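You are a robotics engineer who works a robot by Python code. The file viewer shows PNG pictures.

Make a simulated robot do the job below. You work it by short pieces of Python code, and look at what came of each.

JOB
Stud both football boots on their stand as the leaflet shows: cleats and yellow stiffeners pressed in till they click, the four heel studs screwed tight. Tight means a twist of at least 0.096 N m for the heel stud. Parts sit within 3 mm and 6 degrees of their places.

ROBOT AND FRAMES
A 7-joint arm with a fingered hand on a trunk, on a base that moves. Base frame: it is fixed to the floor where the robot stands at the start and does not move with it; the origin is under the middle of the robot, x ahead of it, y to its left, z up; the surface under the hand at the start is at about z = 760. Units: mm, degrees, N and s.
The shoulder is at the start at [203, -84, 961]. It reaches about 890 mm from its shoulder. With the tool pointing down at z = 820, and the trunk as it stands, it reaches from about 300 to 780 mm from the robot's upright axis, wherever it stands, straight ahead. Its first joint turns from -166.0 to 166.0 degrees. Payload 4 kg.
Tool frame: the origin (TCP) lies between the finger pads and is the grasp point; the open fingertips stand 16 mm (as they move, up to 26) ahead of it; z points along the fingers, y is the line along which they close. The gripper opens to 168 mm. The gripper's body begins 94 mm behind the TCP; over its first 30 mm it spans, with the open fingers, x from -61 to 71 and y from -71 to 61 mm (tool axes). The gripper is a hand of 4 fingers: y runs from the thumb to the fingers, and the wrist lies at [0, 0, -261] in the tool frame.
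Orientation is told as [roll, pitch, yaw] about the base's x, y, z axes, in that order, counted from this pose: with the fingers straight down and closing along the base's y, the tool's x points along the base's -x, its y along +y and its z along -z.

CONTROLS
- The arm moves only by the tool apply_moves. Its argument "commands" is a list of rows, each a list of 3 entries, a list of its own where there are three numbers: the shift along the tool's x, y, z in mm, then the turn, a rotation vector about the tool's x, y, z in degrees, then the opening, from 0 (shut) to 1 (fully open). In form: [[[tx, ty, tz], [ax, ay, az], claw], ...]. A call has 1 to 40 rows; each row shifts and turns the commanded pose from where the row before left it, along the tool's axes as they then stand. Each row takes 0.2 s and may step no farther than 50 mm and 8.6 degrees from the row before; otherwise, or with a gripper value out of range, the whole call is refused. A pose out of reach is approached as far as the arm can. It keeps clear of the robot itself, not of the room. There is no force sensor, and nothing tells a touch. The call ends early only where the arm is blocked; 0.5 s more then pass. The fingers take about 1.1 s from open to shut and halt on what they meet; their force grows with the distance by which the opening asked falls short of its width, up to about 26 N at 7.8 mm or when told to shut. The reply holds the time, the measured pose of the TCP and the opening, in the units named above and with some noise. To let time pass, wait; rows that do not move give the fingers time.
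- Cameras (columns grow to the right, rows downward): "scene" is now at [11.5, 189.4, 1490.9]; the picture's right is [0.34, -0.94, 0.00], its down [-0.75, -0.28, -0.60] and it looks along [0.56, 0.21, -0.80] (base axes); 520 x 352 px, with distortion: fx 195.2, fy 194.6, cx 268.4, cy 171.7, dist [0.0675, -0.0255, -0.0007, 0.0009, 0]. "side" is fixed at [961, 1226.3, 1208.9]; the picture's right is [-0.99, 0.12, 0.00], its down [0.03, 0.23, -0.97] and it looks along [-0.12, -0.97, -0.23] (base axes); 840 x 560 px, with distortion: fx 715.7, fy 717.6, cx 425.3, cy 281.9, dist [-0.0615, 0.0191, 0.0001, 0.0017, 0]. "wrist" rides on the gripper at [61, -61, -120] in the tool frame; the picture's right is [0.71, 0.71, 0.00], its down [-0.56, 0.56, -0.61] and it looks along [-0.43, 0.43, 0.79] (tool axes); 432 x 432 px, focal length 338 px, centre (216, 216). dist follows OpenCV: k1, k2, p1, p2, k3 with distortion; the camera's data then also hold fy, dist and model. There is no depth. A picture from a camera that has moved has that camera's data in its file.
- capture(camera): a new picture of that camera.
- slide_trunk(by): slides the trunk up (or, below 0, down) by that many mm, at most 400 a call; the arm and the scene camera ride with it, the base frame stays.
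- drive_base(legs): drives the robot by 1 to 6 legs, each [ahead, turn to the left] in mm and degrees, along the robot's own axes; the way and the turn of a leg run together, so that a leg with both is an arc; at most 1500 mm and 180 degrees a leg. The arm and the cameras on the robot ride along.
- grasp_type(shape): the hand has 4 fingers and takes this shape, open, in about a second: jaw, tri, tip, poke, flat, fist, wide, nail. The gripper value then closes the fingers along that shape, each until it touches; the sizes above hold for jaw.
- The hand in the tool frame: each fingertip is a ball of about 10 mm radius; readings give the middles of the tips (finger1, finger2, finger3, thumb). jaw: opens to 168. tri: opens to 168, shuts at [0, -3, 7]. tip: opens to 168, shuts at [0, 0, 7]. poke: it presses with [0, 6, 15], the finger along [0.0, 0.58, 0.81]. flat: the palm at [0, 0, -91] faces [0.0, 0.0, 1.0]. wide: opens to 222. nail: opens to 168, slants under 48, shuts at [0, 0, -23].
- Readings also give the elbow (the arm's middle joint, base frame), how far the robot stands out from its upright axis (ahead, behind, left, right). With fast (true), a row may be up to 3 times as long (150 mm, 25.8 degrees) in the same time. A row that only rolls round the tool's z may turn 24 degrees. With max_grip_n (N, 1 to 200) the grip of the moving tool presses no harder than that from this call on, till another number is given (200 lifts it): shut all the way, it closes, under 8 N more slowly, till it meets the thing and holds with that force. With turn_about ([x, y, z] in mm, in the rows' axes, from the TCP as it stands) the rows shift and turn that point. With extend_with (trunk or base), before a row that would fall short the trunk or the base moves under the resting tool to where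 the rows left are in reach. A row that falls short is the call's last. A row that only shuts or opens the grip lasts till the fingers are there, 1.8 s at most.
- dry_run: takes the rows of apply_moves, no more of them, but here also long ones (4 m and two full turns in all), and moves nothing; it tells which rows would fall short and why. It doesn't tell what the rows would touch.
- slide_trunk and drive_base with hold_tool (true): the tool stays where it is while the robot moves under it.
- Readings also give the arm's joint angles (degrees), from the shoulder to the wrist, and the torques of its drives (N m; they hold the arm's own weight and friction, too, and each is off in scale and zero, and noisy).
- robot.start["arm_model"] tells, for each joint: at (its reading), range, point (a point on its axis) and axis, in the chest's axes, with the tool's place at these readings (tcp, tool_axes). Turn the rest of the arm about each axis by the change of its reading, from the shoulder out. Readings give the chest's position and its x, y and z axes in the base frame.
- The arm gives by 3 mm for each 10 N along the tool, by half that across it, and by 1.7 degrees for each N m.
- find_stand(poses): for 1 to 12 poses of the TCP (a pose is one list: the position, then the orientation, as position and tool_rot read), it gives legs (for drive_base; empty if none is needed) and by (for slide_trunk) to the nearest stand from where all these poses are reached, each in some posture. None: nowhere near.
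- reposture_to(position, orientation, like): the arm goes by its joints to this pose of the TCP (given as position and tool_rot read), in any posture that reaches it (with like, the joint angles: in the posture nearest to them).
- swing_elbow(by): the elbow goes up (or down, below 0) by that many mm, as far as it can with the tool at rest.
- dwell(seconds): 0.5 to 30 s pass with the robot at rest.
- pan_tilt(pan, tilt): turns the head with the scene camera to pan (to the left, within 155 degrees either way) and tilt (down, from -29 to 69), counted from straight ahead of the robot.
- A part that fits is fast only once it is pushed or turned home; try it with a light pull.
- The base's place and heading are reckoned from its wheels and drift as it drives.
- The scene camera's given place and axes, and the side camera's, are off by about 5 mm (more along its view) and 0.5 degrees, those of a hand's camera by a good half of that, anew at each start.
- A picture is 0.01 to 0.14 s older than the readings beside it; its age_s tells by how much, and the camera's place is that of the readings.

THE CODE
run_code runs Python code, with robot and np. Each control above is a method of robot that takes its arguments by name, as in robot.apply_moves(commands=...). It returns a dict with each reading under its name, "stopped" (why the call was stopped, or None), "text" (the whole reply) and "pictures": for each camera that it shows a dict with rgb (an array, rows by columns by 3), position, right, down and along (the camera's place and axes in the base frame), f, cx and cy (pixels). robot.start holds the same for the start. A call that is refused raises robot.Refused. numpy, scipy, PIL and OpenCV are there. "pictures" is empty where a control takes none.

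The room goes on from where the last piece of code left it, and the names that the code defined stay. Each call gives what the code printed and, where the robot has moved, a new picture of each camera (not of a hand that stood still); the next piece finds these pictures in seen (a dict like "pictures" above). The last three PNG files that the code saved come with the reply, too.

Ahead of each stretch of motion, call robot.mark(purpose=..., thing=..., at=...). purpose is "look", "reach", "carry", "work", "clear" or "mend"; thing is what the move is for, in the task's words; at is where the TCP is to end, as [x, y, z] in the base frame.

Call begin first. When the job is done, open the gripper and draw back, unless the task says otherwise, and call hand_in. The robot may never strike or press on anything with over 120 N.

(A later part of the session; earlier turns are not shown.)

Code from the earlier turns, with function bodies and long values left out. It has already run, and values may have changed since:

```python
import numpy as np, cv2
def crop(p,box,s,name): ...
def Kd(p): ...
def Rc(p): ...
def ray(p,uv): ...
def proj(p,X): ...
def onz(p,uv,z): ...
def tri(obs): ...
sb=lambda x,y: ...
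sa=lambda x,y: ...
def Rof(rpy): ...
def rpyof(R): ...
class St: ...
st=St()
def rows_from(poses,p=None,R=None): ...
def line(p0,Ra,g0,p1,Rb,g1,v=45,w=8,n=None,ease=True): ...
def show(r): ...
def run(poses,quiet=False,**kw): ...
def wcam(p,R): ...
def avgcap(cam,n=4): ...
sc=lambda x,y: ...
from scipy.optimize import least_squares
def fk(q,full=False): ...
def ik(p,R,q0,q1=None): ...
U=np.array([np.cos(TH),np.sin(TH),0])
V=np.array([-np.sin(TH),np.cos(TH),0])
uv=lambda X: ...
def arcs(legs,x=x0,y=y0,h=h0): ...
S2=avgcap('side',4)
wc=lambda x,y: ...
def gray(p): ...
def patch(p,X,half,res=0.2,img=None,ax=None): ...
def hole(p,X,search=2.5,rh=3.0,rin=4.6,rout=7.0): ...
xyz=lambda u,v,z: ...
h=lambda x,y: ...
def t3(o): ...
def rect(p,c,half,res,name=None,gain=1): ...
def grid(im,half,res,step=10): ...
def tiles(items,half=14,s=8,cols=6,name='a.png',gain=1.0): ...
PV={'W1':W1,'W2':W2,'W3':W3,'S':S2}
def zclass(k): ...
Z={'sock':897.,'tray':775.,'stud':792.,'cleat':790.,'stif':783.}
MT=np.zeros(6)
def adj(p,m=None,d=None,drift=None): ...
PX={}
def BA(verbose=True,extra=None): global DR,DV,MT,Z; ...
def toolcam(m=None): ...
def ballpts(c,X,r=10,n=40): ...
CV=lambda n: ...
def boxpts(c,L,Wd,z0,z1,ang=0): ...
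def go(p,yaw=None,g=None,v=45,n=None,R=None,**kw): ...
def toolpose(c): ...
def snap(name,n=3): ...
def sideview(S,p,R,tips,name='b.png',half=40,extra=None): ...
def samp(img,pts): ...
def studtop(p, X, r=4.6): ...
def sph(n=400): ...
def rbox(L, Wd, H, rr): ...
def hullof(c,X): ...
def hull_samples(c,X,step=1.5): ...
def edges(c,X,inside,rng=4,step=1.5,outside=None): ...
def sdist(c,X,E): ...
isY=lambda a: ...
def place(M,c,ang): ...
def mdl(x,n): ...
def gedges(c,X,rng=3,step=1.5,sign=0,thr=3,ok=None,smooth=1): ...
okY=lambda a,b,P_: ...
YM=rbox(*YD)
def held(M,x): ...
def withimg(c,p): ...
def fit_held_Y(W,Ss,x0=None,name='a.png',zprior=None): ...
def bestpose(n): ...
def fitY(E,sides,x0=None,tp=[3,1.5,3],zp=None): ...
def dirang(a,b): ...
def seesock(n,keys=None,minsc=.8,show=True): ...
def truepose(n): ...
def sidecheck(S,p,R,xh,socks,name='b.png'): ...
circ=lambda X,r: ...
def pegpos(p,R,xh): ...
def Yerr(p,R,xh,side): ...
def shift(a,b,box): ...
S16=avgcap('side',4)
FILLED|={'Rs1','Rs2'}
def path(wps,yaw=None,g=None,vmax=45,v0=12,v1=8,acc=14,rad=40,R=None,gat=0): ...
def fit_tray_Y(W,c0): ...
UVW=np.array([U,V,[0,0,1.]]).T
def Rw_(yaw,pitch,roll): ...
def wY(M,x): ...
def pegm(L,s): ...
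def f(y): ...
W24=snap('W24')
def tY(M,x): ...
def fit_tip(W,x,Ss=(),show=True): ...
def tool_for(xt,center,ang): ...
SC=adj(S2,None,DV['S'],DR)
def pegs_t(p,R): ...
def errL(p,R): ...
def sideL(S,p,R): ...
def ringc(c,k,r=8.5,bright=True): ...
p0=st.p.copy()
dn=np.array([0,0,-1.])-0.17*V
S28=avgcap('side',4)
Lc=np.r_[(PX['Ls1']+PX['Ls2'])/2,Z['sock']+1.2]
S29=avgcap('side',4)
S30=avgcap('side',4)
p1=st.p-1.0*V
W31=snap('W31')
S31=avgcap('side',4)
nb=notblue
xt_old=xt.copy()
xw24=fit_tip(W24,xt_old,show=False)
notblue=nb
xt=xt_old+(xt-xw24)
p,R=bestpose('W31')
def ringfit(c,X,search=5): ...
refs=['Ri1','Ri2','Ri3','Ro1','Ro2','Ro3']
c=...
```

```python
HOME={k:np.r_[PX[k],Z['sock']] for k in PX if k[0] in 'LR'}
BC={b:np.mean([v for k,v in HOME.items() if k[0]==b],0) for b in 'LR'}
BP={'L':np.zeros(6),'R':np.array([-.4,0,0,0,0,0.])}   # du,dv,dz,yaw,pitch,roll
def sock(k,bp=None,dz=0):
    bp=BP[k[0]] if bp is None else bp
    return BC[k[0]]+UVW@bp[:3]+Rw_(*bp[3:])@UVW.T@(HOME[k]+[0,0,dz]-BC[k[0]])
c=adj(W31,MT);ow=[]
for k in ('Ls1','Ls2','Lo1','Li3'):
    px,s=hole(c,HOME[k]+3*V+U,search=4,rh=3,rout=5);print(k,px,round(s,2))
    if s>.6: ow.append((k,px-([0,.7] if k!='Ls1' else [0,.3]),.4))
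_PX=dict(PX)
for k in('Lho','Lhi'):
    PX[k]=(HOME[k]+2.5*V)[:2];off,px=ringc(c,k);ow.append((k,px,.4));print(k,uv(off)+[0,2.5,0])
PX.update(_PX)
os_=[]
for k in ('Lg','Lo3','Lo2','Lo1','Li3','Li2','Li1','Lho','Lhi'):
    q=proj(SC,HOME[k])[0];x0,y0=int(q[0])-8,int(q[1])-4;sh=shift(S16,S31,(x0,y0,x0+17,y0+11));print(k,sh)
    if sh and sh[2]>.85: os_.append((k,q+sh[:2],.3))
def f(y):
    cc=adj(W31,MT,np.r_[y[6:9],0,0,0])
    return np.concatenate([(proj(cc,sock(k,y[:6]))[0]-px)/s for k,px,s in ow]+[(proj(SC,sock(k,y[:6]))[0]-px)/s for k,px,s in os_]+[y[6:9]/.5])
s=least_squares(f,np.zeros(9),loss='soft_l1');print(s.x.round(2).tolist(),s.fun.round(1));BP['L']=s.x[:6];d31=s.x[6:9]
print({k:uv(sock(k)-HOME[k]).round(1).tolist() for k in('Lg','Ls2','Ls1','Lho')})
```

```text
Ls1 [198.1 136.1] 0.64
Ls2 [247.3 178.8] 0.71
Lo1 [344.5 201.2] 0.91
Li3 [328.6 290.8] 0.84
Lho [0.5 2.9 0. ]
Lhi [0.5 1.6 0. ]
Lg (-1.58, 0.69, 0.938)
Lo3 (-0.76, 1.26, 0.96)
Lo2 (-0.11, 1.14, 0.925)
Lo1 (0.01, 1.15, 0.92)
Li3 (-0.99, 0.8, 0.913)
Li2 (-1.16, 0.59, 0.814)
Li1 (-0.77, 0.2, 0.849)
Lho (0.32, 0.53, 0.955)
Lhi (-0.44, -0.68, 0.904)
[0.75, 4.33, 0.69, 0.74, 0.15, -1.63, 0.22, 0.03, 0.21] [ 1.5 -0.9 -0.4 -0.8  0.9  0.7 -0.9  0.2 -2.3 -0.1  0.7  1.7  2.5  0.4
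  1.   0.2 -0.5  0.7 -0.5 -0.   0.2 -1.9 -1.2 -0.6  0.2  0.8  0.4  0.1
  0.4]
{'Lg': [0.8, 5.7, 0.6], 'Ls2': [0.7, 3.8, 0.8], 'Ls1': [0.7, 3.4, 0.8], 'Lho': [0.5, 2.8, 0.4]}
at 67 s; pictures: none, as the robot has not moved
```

```python
xt[1]-=.25;xt[2]-=.55;xt[4]=1.2
p,R=toolpose(adj(W31,None,np.r_[d31,0,0,0]))
g=pegs_t(p,R);T=np.array([sock(k,dz=1.2) for k in('Ls2','Ls1')]);e=(g-T).mean(0);print([uv(x).round(2).tolist() for x in g-T])
robot.mark(purpose='mend',thing='yellow stiffener',at=(st.p-e+[0,0,-4.5]).tolist())
p1=st.p-e*[1,1,0]
r=run([(p1+[0,0,-d],st.R,0) for d in (2.5,5,7)])
W32=snap('W32');S32=avgcap('side',4)
c=adj(W32,MT);PX['Lho']=sock('Lho')[:2];off=ringc(c,'Lho')[0];PX.update(_PX)
px,s_=hole(c,sock('Lo1'),search=3,rout=5);print('Lho off',uv(off),'Lo1 px off',px-proj(c,sock('Lo1'))[0]-[0,1.0])
p,R=toolpose(W32);print('by cam',[uv(x).round(2).tolist() for x in pegs_t(p,R)-T]);sideL(S32,*bestpose('W32'))
tiles([(c,proj(c,sock(k))[0],k,np.vstack([proj(c,circ(sock(k),3)),proj(c,circ(sock(k,dz=1.2),8.6))])) for k in ('Lho','Ls1','Ls2','Lo1')],half=28,s=7,cols=4,gain=2.6,name='c.png')
```

```text
[[0.91, -0.24, 10.66], [0.69, 0.42, 10.79]]
t 67.7 pos [703.4, 288.3, 918.1] rot [0.8, -21.6, -100.3] gap 57.5 stop None | cmd [702.3 288.1 917.8] [   0.9  -21.6 -100.4]
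  q [45.9, -118.6, 21.1, 112.9, 19.3, 65.1, 53.9] tq [-0.32, 0.68, -10.9, -5.39, 0.47, 0.51, -0.02] chest z 1098.8
W32 tcp by cam [640.5 408.7 917.9] [0.87, -21.78, -100.28] reading [641.2 408.3 918.1] cmd [640.2 407.9 917.8] tips [[98.2, -0.3, 5.0], [0.0, 39.5, 6.3], [-98.5, 0.1, 5.2], [-0.1, -33.8, 6.1]]
Lho off [ 0.1 -0.2  0. ] Lo1 px off [-2.1 -1. ]
by cam [[-0.98, -1.45, 1.77], [-1.19, -0.83, 1.83]]
at 68 s; pictures: scene, wrist, side, b.png, c.png
```

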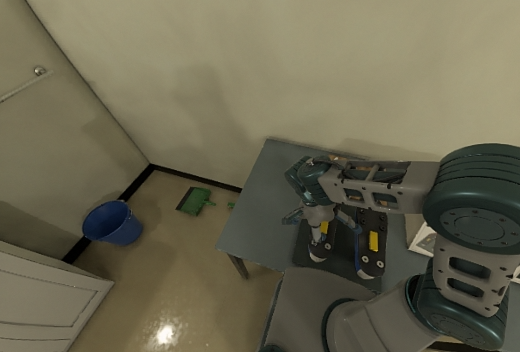

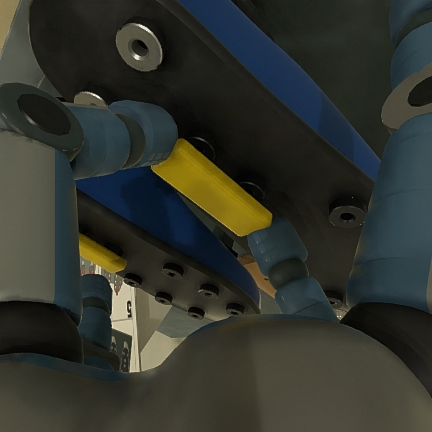

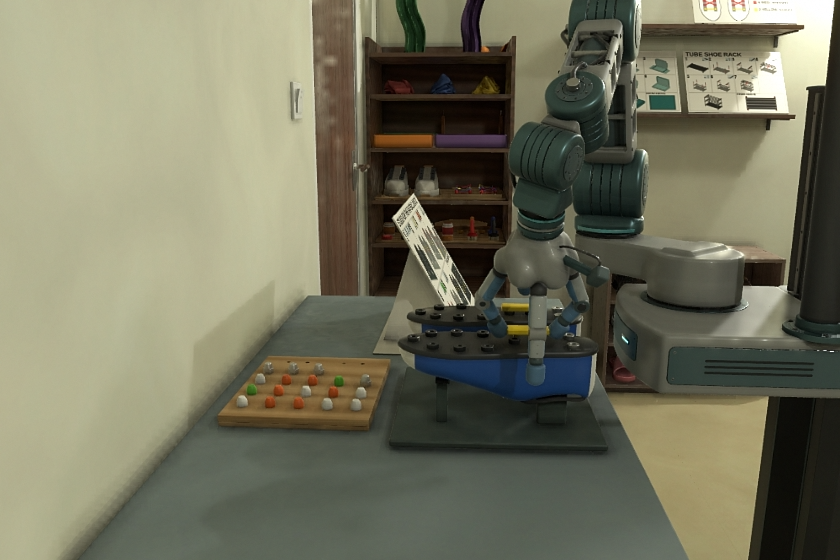

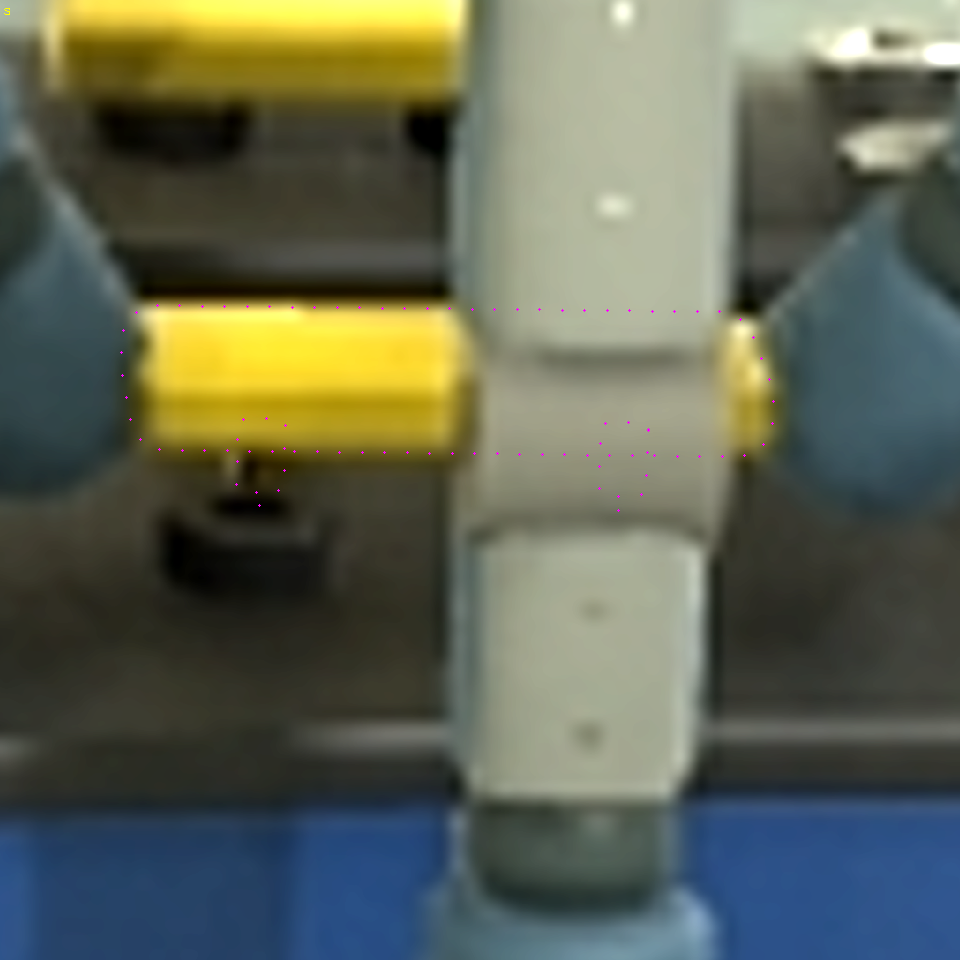

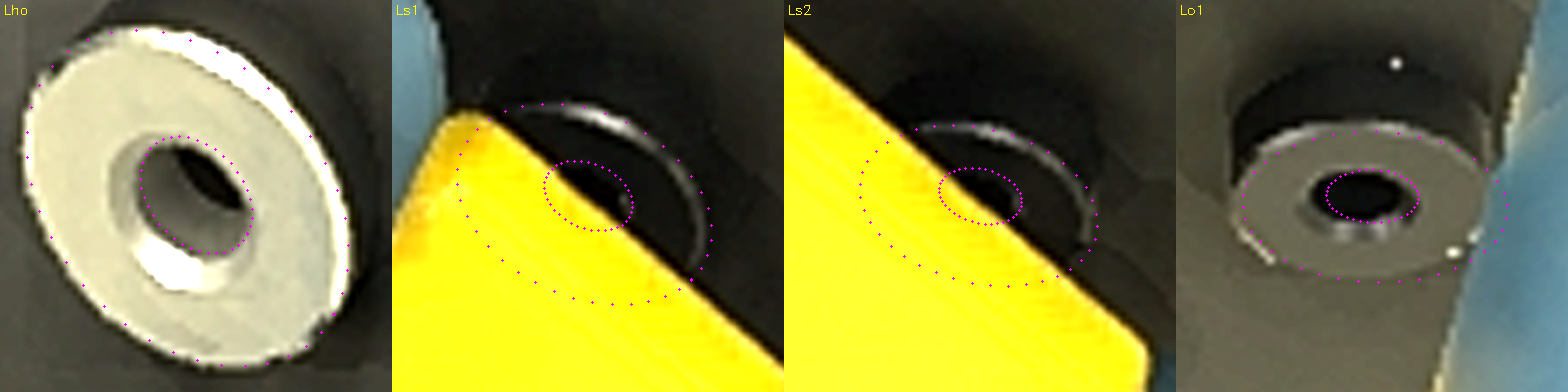

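```python
p1=st.p+0.2*U+0.5*V
r=run([(p1+[0,0,-d],st.R,0) for d in (2,4.5,6.5,7.5)])
W33=snap('W33');S33=avgcap('side',3)
print('in-hand change',shift(W32,W33,(165,150,255,225)),'stiffener drop px',shift(S32,S33,(509,320,526,338)))
tiles([(s,proj(SC,Lc+[0,0,4])[0],n,hull_samples(withimg(SC,s),place(YM,(sock('Ls1',dz=1.2)+sock('Ls2',dz=1.2))/2,0.9),2)[0]) for s,n in ((S32,'above'),(S33,'in'))],half=28,s=14,cols=2,gain=1.5,name='b.png')
```

```text
t 68.6 pos [703.3, 289.4, 911.3] rot [0.8, -21.8, -100.2] gap 57.5 stop None | cmd [702.6 288.6 910.3] [   0.9  -21.6 -100.4]
  q [46.0, -118.5, 22.1, 113.0, 18.6, 64.0, 54.4] tq [0.23, -0.12, -10.83, -5.07, 0.15, 0.23, 0.05] chest z 1098.8
W33 tcp by cam [641.3 409.1 911.1] [0.78, -21.77, -100.33] reading [640.9 409.4 911.3] cmd [640.4 408.4 910.3] tips [[98.2, -0.3, 5.0], [0.0, 39.5, 6.3], [-98.5, 0.1, 5.2], [0.6, -33.8, 5.0]]
in-hand change (-0.12, 0.53, 0.99) stiffener drop px (4.44, 52.91, 0.192)
at 69 s; pictures: scene, wrist, side, b.png
```

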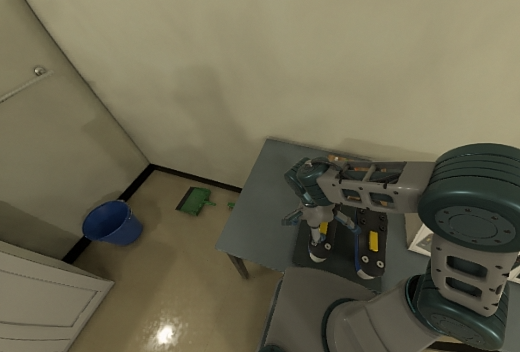

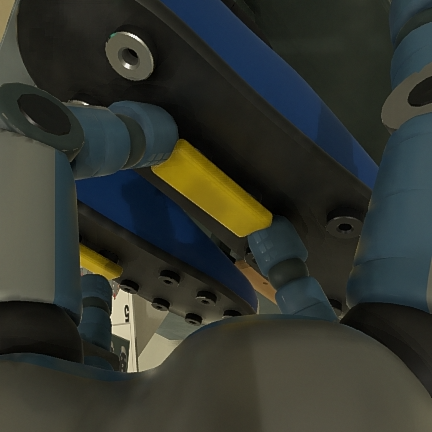

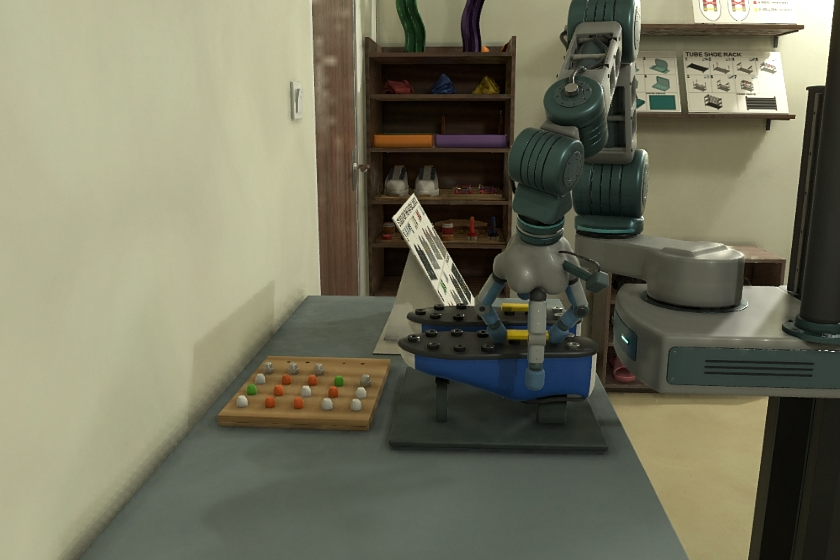

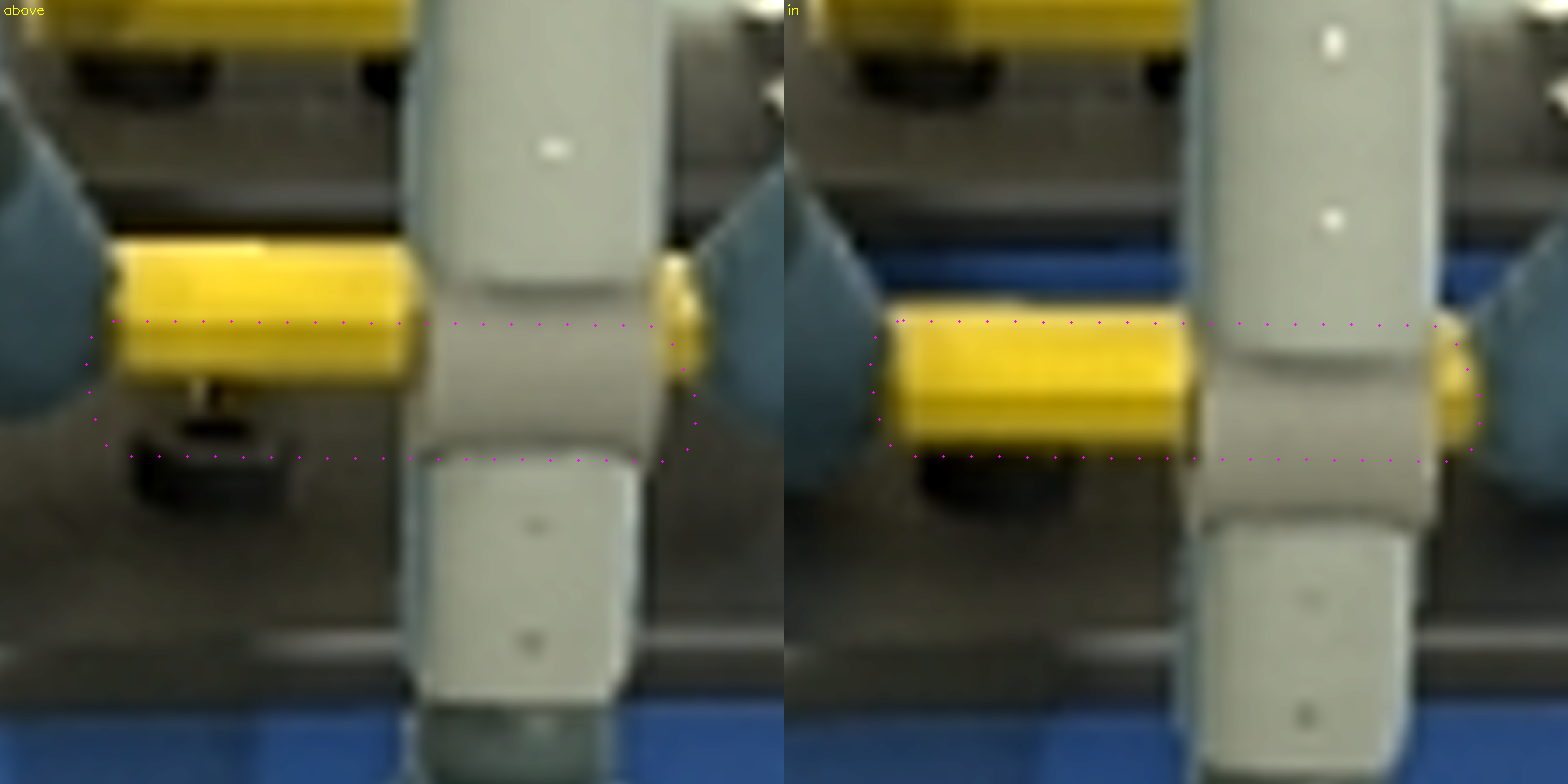

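```python
Lnow=(sock('Ls1',dz=1.2)+sock('Ls2',dz=1.2))/2
robot.mark(purpose='mend',thing='yellow stiffener',at=(Lnow+[0,0,20]).tolist())
r=run([(st.p.copy(),st.R,.47)],quiet=True)
p1=st.p.copy()
ps=[(p1+[0,0,6],st.R,.47),(p1+[0,0,16],st.R,.47)]
st_p=st.p;st.p=ps[-1][0];ps+=path([Lnow+[0,0,62]],yaw=-144.5,v0=6,v1=5,acc=2,vmax=7);st.p=st_p
print(robot.dry_run(commands=rows_from(ps))['text'][:50])
r=run(ps)
r=robot.grasp_type(shape='jaw');st.last=r;st.g=1
W34=snap('W34');S34=avgcap('side',4)
o34=seesock('W34',minsc=.6)
tiles([(S34,proj(SC,Lc+[0,0,4])[0],'free',hull_samples(withimg(SC,S34),place(YM,Lnow,0.9),2)[0])],half=28,s=14,cols=1,gain=1.5,name='b.png')
crop(np.clip(W34['rgb']*1.8,0,255).astype(np.uint8),(0,0,432,432),2.5,'a.png')
```

```text
every row is in reach
fingertips at the last pose,
t 72.7 pos [707.8, 286.1, 960.9] rot [-0.2, -0.1, -144.6] gap 79.2 stop None | cmd [706.5 285.2 961. ] [   0.     0.  -144.5]
  q [63.9, -118.8, 6.8, 117.9, -0.3, 55.3, 96.9] tq [0.12, 0.64, -8.79, -6.5, -0.14, 0.09, 0.0] chest z 1099.9
W34 tcp by cam [645.5 407.9 962. ] [-0.2, -0.09, -144.59] reading [645.8 406.8 961.1] cmd [644.8 405.8 961. ] tips [[94.2, -0.2, 6.2], [0.1, 92.2, 7.0], [-94.8, -0.2, 5.6], [-0.4, -92.4, 7.2]]
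   W34 Lhi 0.79 px [112.3 169.6] off uv [0.13, 0.78]
   W34 Lho 0.95 px [ 98.5 104.5] off uv [-0.24, 2.07]
   W34 Li1 0.83 px [305.9 181.1] off uv [1.03, 2.59]
   W34 Li2 0.84 px [363.9 186.5] off uv [1.75, 3.31]
   W34 Rhi 0.84 px [133.6 285. ] off uv [-1.26, 0.25]
   W34 Rho 0.89 px [139.5 315.4] off uv [-1.25, -0.34]
   W34 Ri1 0.9 px [283.4 280.2] off uv [-0.26, -0.5]
at 74 s; pictures: scene, wrist, side, b.png, a.png
```

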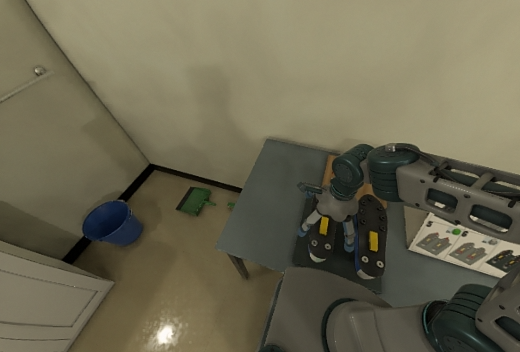

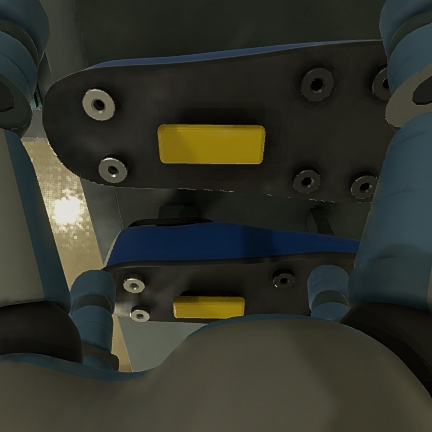

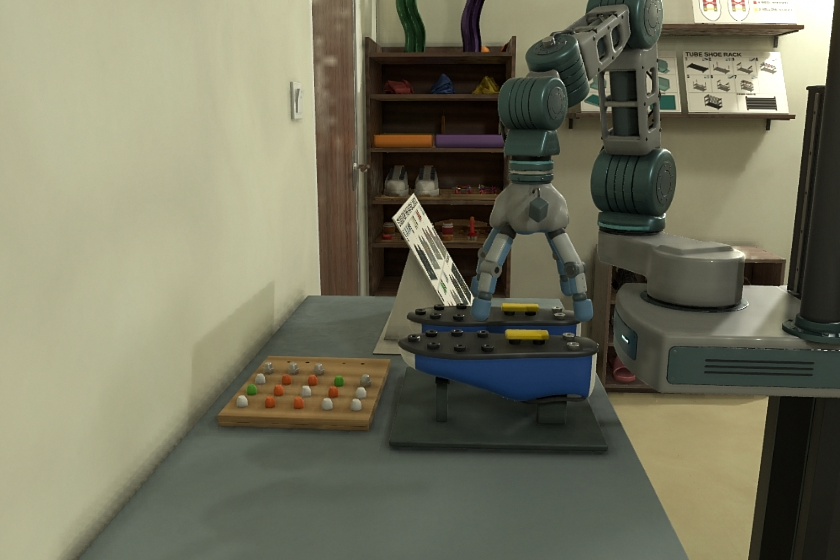

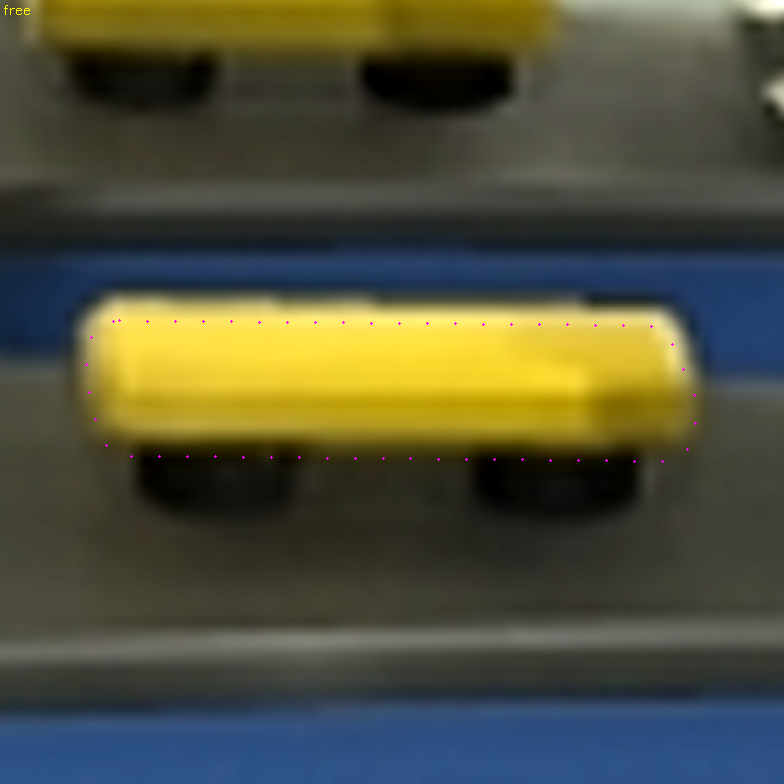

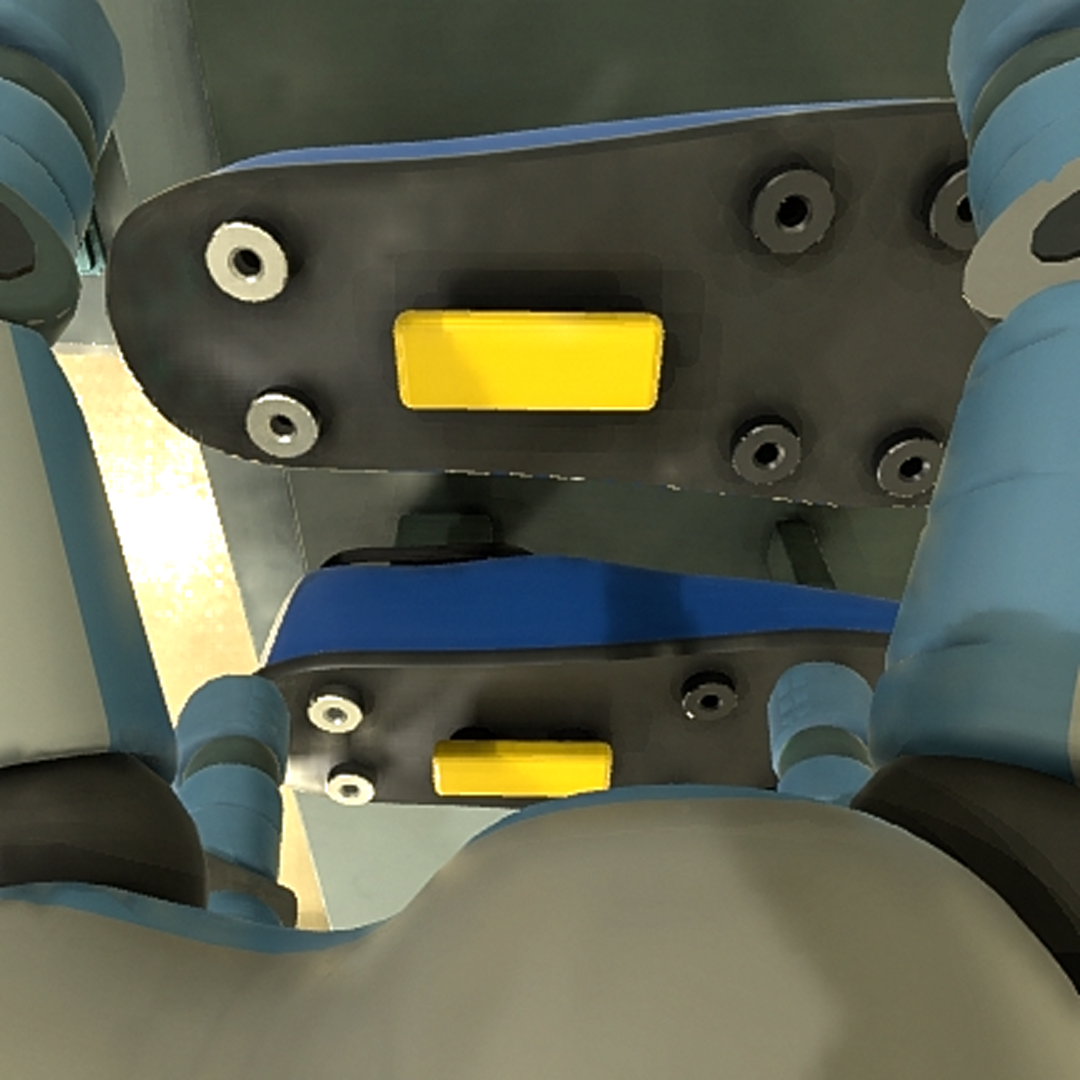

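```python
c=adj(W34,MT);x=np.array([644,404.5,.5]);m=lambda x:place(YM,xyz(x[0],x[1],899.3),x[2])
for it in range(2):
    E_=gedges(c,m(x),rng=4,sign=-1,ok=okY);x=least_squares(lambda x:sdist(c,m(x),E_),x,loss='soft_l1',f_scale=.4,jac='3-point').x
print(x)
tgt=xyz(x[0]-.6,x[1]-1.0,917)
r=run(path([tgt],g=.3,v0=8,v1=4,acc=5,yaw=-145.2+x[2]))
r=run([(st.p.copy(),st.R,0)]*3,max_grip_n=15);W35=snap('W35');S35=avgcap('side',4)
p0=st.p.copy()
robot.mark(purpose='work',thing='yellow stiffener',at=(p0+[0,0,-12]).tolist())
r=run([(p0+[0,0,-d],st.R,0) for d in (3,6,9,11.5,13)]);W36=snap('W36');S36=avgcap('side',4)
tiles([(s,proj(SC,Lc+[0,0,4])[0],n,hull_samples(withimg(SC,s),place(YM,Lc+2*V,0.9),2)[0]) for s,n in ((S35,'grip'),(S36,'press'))],half=28,s=14,cols=2,gain=1.5,name='b.png')
for nm,bx in (('toe',(398,330,430,368)),('side low',(430,355,500,400)),('heel',(580,340,602,402))): print(nm,shift(S16,S34,bx),shift(S16,S35,bx),shift(S16,S36,bx))
```

```text
[644.9 404.1   0.1]
t 75.2 pos [705.6, 284.2, 917.1] rot [-0.2, -0.1, -144.9] gap 69.8 stop None | cmd [705.5 282.7 917. ] [   0.     0.  -145.1]
  q [64.0, -118.7, 11.8, 121.7, -0.3, 46.6, 97.0] tq [0.47, 0.23, -9.62, -5.6, -0.07, 0.01, 0.03] chest z 1099.9
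t 77.1 pos [705.5, 284.4, 917.2] rot [-0.2, -0.1, -144.9] gap 33.2 stop None | cmd [705.5 282.7 917. ] [   0.     0.  -145.1]
  q [64.0, -118.7, 11.8, 121.7, -0.3, 46.6, 97.1] tq [0.33, 0.42, -9.48, -5.72, 0.09, 0.02, 0.04] chest z 1099.9
W35 tcp by cam [645.3 403.  917. ] [-0.14, -0.17, -145.03] reading [644.  404.8 917.2] cmd [644.3 403.1 917. ] tips [[23.4, 0.2, 5.4], [0.3, 25.6, 5.7], [-26.2, -0.1, 6.1], [-0.1, -23.7, 6.4]]
t 78.2 pos [705.7, 284.2, 913.2] rot [-0.2, 0.0, -145.1] gap 33.5 stop None | cmd [705.5 282.7 904. ] [   0.     0.  -145.1]
  q [64.0, -118.7, 12.2, 122.2, -0.2, 45.6, 97.0] tq [-0.36, 0.14, -2.54, -1.52, 0.05, -0.82, 0.07] chest z 1100.0
W36 tcp by cam [644.8 404.4 914.7] [-0.06, 0.12, -144.98] reading [644.2 404.7 913.2] cmd [644.3 403.1 904. ] tips [[24.2, -0.3, 4.3], [0.3, 25.6, 5.7], [-26.2, -0.1, 6.1], [-0.1, -23.7, 6.4]]
toe (-0.59, 1.05, 0.967) (-0.48, 1.05, 0.979) (-0.38, 0.74, 0.989)
side low (-0.03, 1.34, 0.99) (0.01, 1.25, 0.989) (-0.06, 0.69, 0.991)
heel (-0.24, -0.02, 0.991) (-0.25, -0.04, 0.993) (-0.29, -0.07, 0.995)
at 78 s; pictures: scene, wrist, side, b.png
```

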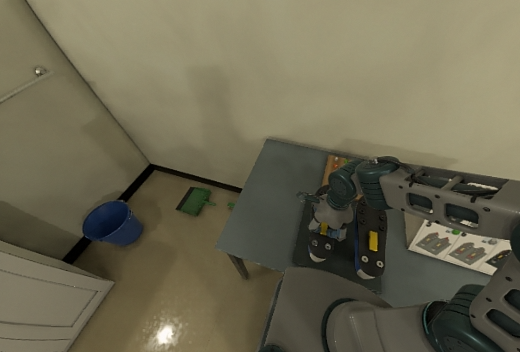

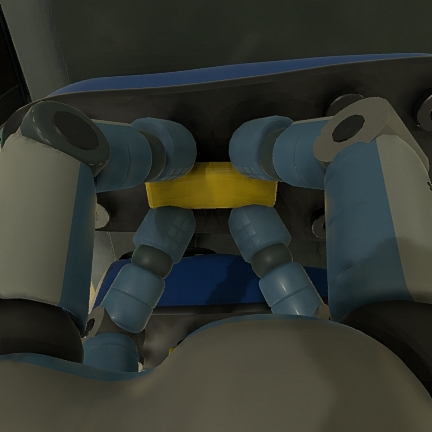

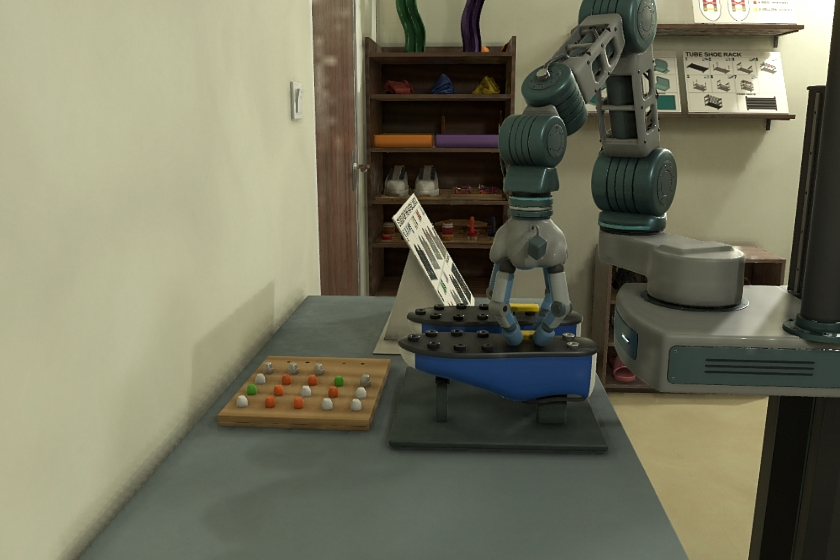

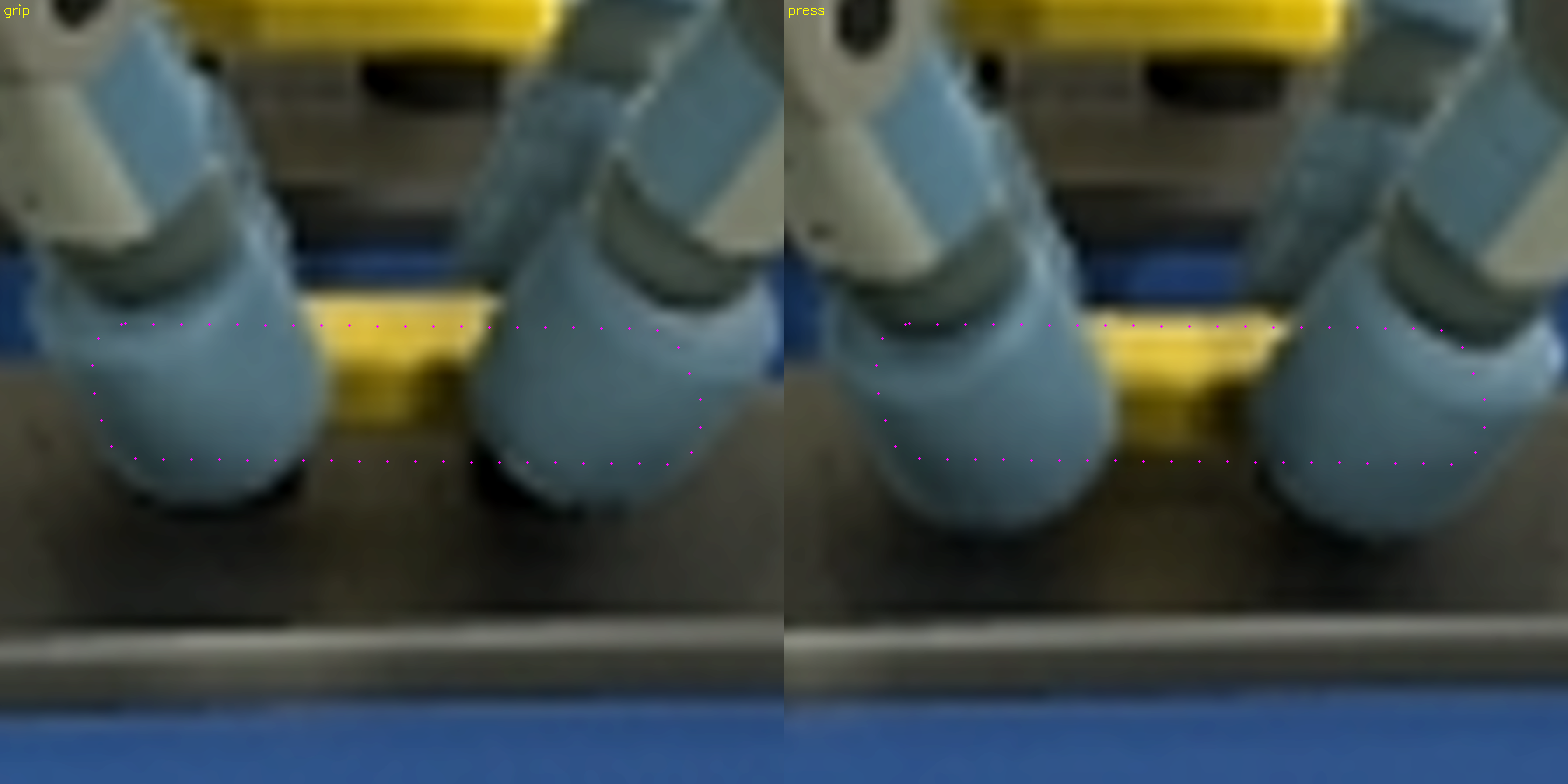

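```python
r=run([(p0+[0,0,-d],st.R,0) for d in (15.5,17)]);W37=snap('W37');S37=avgcap('side',4)
r=run([(p0+[0,0,-d],st.R,0) for d in (10,4,1,-.8)]);W38=snap('W38');S38=avgcap('side',4)
for a,b in ((S36,S37),(S37,S38)):
    print('stiffener',shift(a,b,(523,326,531,343)),'toe',shift(a,b,(398,330,430,368)),'side',shift(a,b,(430,355,500,400)),'heel',shift(a,b,(580,340,602,402)),'hand',shift(a,b,(500,225,570,280)))
tiles([(s,proj(SC,Lc+[0,0,4])[0],n,hull_samples(withimg(SC,s),place(YM,Lc+2*V,0.9),2)[0]) for s,n in ((S37,'press'),(S38,'pull'))],half=28,s=14,cols=2,gain=1.5,name='b.png')
```

```text
t 78.8 pos [706.1, 283.7, 912.3] rot [-0.1, 0.3, -144.8] gap 34.0 stop None | cmd [705.5 282.7 900. ] [   0.     0.  -145.1]
  q [64.1, -118.6, 12.3, 122.3, -0.3, 45.1, 96.7] tq [0.6, 1.19, 0.52, 0.95, 0.54, -0.69, 0.03] chest z 1100.3
W37 tcp by cam [645.  403.8 912.8] [-0.19, 0.23, -144.89] reading [644.7 404.3 912.3] cmd [644.3 403.1 900. ] tips [[24.2, -0.3, 4.3], [0.3, 25.6, 5.7], [-26.2, -0.1, 6.1], [-0.1, -23.7, 6.4]]
t 79.9 pos [705.9, 283.1, 919.1] rot [-0.3, -0.3, -145.2] gap 33.5 stop None | cmd [705.5 282.7 917.8] [   0.     0.  -145.1]
  q [63.8, -118.2, 11.1, 122.1, -0.4, 47.0, 97.0] tq [0.11, 0.67, -9.64, -6.11, 0.1, 0.3, -0.07] chest z 1099.9
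W38 tcp by cam [644.3 403.2 918.7] [-0.34, -0.08, -145.2] reading [644.6 403.6 919.1] cmd [644.3 403.1 917.8] tips [[24.2, -0.3, 4.3], [0.3, 25.6, 5.7], [-26.2, -0.1, 6.1], [-0.1, -23.7, 6.4]]
stiffener (0.46, 0.03, 0.998) toe (0.01, 0.01, 0.999) side (0.02, 0.09, 0.999) heel (-0.01, 0.05, 0.999) hand (0.09, 0.38, 0.997)
stiffener (-0.1, -3.44, 0.975) toe (0.16, -1.18, 0.986) side (0.16, -2.34, 0.971) heel (0.4, -4.21, 0.946) hand (-0.91, -4.9, 0.992)
at 80 s; pictures: scene, wrist, side, b.png
```

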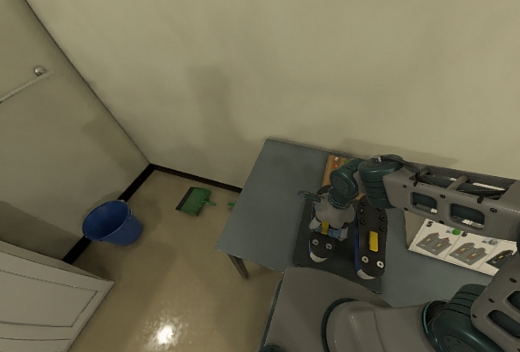

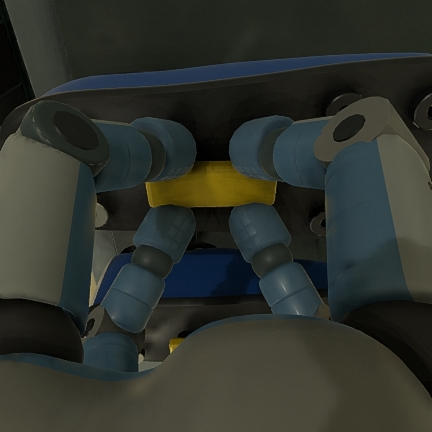

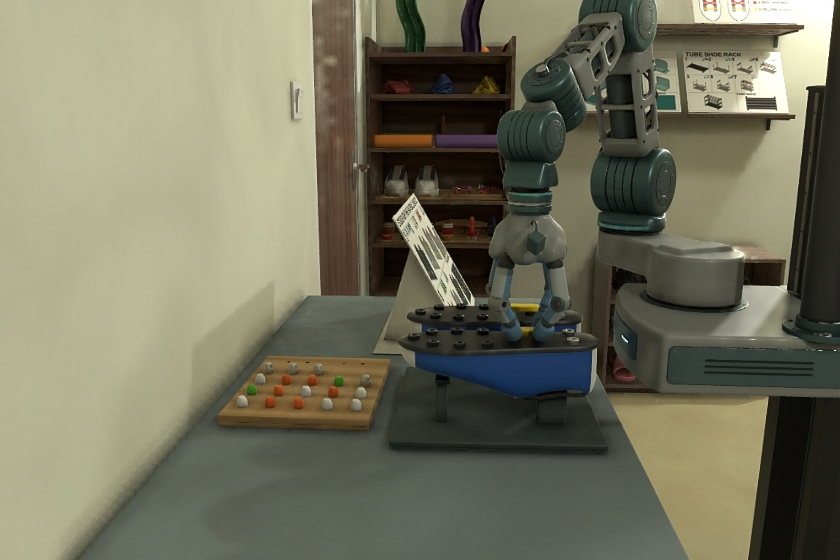

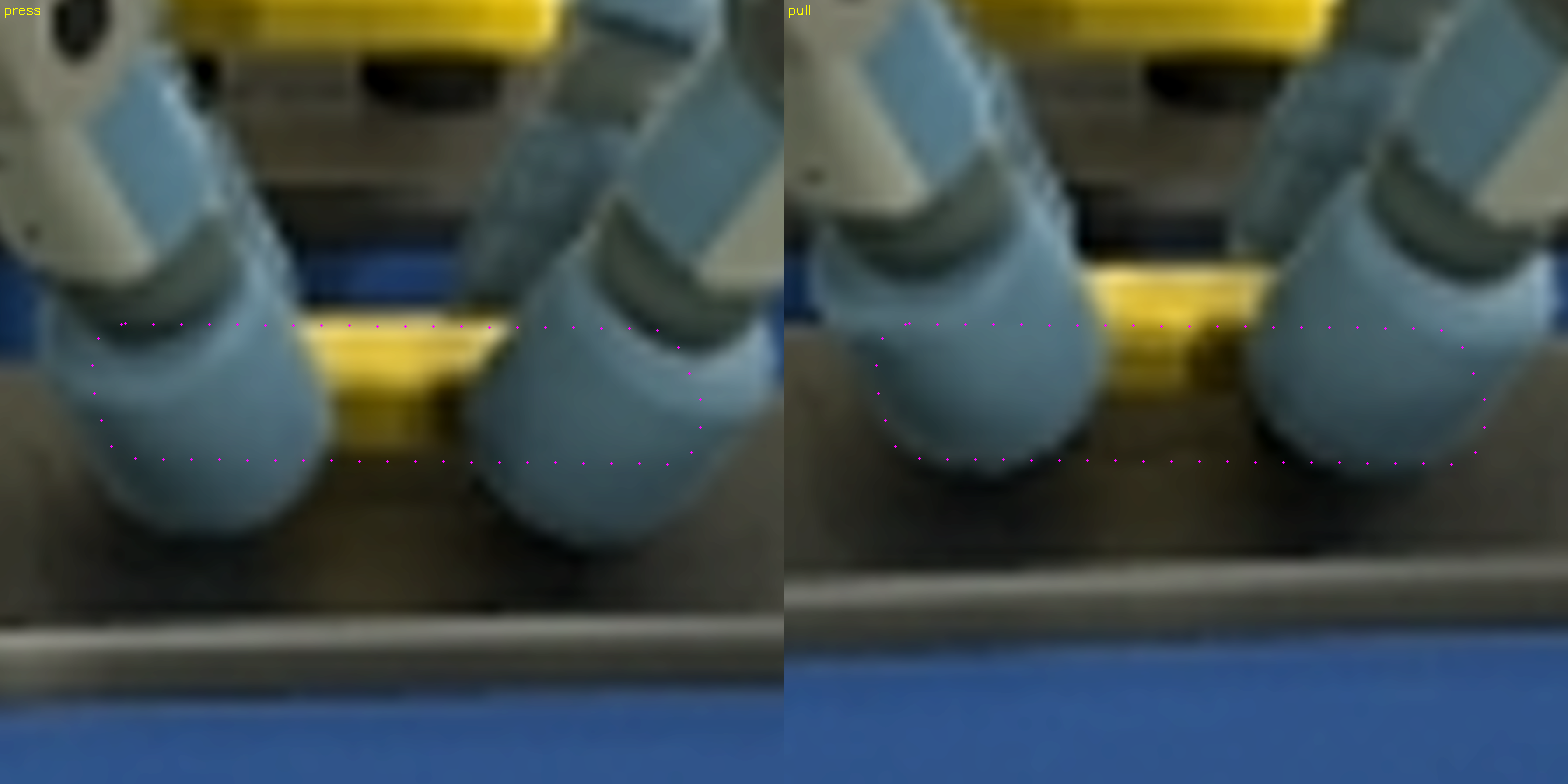

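```python
print(uv(Lc))
p1=st.p-1.2*V-0.4*U;R1=Rof([0,0,-145.5])
r=run([(np.r_[p1[:2],z],R1,0) for z in (916.5,914,911.5)]);S39=avgcap('side',3)
print([ (nm,shift(S16,S39,bx)) for nm,bx in (('toe',(398,330,430,368)),('side low',(430,355,500,400)),('heel',(580,340,602,402)))])
robot.mark(purpose='clear',thing='yellow stiffener',at=xyz(700,385,975).tolist())
p0=st.p.copy()
r=run([(p0+[0,0,1.5],st.R,.3)],quiet=True)
r=run(path([p0+[0,0,30],xyz(700,385,975)],v0=8,v1=10,acc=10,rad=20))
W40=snap('W40');S40=avgcap('side',4);FILLED|={'Ls1','Ls2'}
print([ (nm,shift(S16,S40,bx)) for nm,bx in (('toe',(398,330,430,368)),('side low',(430,355,500,400)),('heel',(580,340,602,402)))])
o=seesock('W40',minsc=.7)
tiles([(S40,proj(SC,Lc+[0,0,4])[0],'free',hull_samples(withimg(SC,S40),place(YM,Lc,0.2),2)[0])],half=28,s=14,cols=1,gain=1.5,name='b.png')
```

```text
[644.1 402.1 898.2]
t 80.8 pos [705.3, 280.3, 913.9] rot [-0.2, -0.1, -145.7] gap 33.5 stop None | cmd [704.9 281.6 911.5] [   0.     0.  -145.5]
  q [63.9, -118.2, 11.7, 122.5, -0.5, 45.8, 97.6] tq [-0.03, 0.21, -9.07, -5.01, 0.31, -0.07, 0.01] chest z 1100.1
[('toe', (-0.13, -0.21, 0.996)), ('side low', (0.15, -0.16, 0.993)), ('heel', (-0.34, -0.31, 0.995))]
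t 83.3 pos [758.0, 254.1, 976.5] rot [-0.4, -0.2, -145.7] gap 52.6 stop None | cmd [757.1 255.  975. ] [   0.     0.  -145.5]
  q [61.6, -106.9, 8.4, 112.6, -0.7, 59.2, 88.8] tq [-0.39, 0.37, -9.14, -6.51, 0.04, -0.1, -0.01] chest z 1100.0
W40 tcp by cam [701.9 384.1 975.2] [-0.42, -0.21, -145.73] reading [701.  384.3 976.5] cmd [700. 385. 975.] tips [[34.5, 0.5, 6.4], [0.2, 34.7, 5.3], [-35.0, -0.6, 6.8], [0.3, -34.5, 6.2]]
[('toe', (-0.17, -0.18, 0.996)), ('side low', (-0.01, -0.09, 0.997)), ('heel', (-0.29, -0.21, 0.995))]
   W40 Li1 0.91 px [219.7 141.9] off uv [0.92, -0.74]
   W40 Lo1 0.92 px [212.7  37.7] off uv [0.99, -0.93]
   W40 Lo2 0.91 px [284.   35.3] off uv [0.81, -1.19]
   W40 Lo3 0.91 px [350.1  51.8] off uv [0.25, -1.21]
   W40 Ri1 0.88 px [218.5 246.3] off uv [0.29, 0.66]
   W40 Ri3 0.82 px [311.4 246.5] off uv [-0.56, 0.67]
   W40 Ro1 0.91 px [214.3 294.6] off uv [0.37, 1.01]
   W40 Ro2 0.77 px [255.2 295.6] off uv [-0.54, 0.59]
at 83 s; pictures: scene, wrist, side, b.png
```

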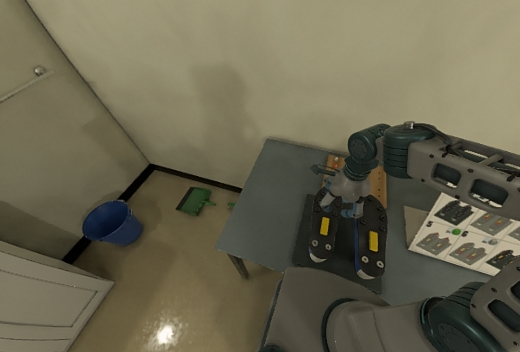

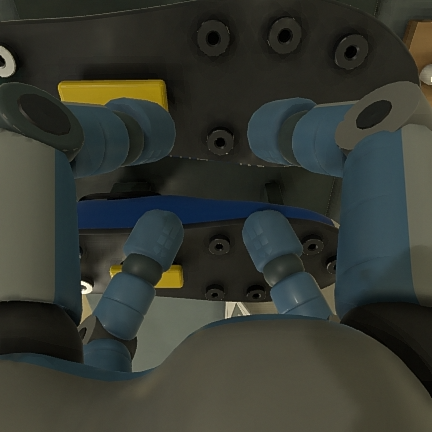

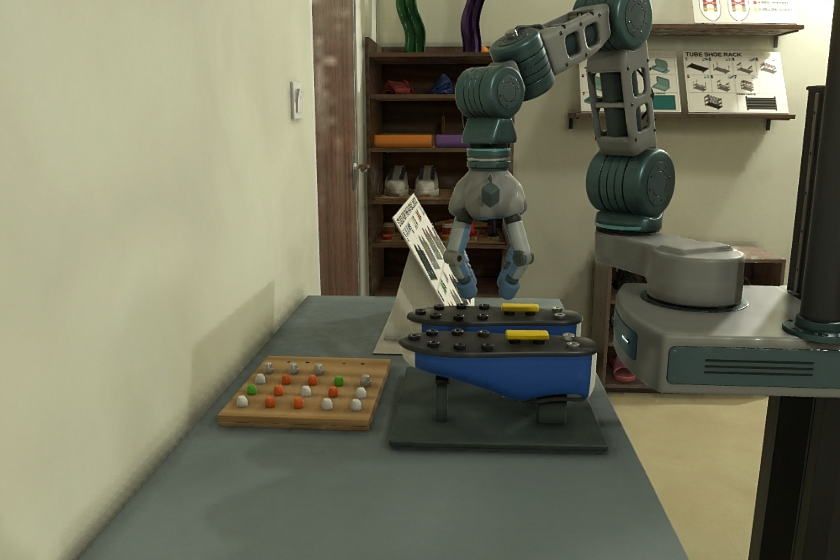

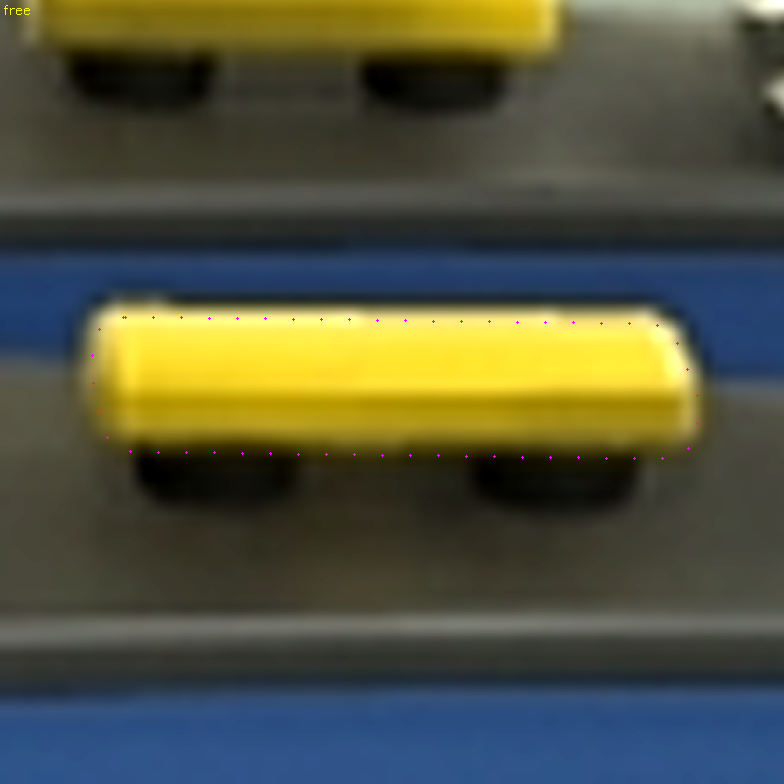

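```python
BP['L']=np.array([.5,-.7,0,-.1,0,0.])
ta=np.radians(-0.95);TU=np.cos(ta)*U+np.sin(ta)*V;TV=-np.sin(ta)*U+np.cos(ta)*V
o=np.r_[PX['W4t'],Z['tray']]
GRID={'W3':(-2,1),'W2':(-1,1),'O2':(0,1),'O1':(1,1),'W1':(2,1),'W5':(-2,0),'O4':(-1,0),'W4':(0,0),'O3':(1,0),'G1':(2,0),'H1':(-2,-1),'G2':(-1,-1),'O6':(0,-1),'O5':(1,-1),'W6':(2,-1),'H4':(0,-2),'H3':(1,-2),'H2':(2,-2)}
TP={k:o+44*i*TU+48*j*TV for k,(i,j) in GRID.items()}
print({k:(uv(np.r_[PX[k+'t'],0])-uv(TP[k]))[:2].round(1).tolist() for k in ('W5','O4','H1','H2','H3','H4')})
robot.mark(purpose='reach',thing='orange cleat',at=(TP['O2']+[0,0,19]).tolist())
ps=path([xyz(880,380,965),TP['O2']+[0,0,75],TP['O2']+[0,0,42]],yaw=-146,g=.19,rad=60)
print(robot.dry_run(commands=rows_from(ps))['text'][:50])
r=run(ps)
W41=snap('W41');S41=avgcap('side',4)
crop(np.clip(W41['rgb']*1.6,0,255).astype(np.uint8),(0,0,432,432),3,'a.png')
```

```text
{'W5': [-0.1, -0.4], 'O4': [-0.0, 0.1], 'H1': [0.2, 0.2], 'H2': [0.3, 0.2], 'H3': [0.3, 0.0], 'H4': [0.4, 0.1]}
every row is in reach
fingertips at the last pose,
t 86.1 pos [1034.0, 199.3, 817.7] rot [-0.3, -0.1, -145.7] gap 32.7 stop None | cmd [1034.   198.7  818.7] [   0.    0. -146.]
  q [35.8, -59.1, 59.2, 63.6, -0.3, 57.5, 66.5] tq [0.24, -0.07, -17.63, -6.55, 0.02, 0.09, 0.09] chest z 1099.9
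W41 tcp by cam [983.3 379.8 819.3] [-0.25, -0.22, -145.66] reading [982.4 379.3 817.7] cmd [982.5 378.7 818.7] tips [[25.4, -0.4, 7.1], [-0.5, 25.3, 7.2], [-25.0, -0.6, 7.5], [0.4, -26.0, 5.5]]
at 86 s; pictures: scene, wrist, side, a.png
```

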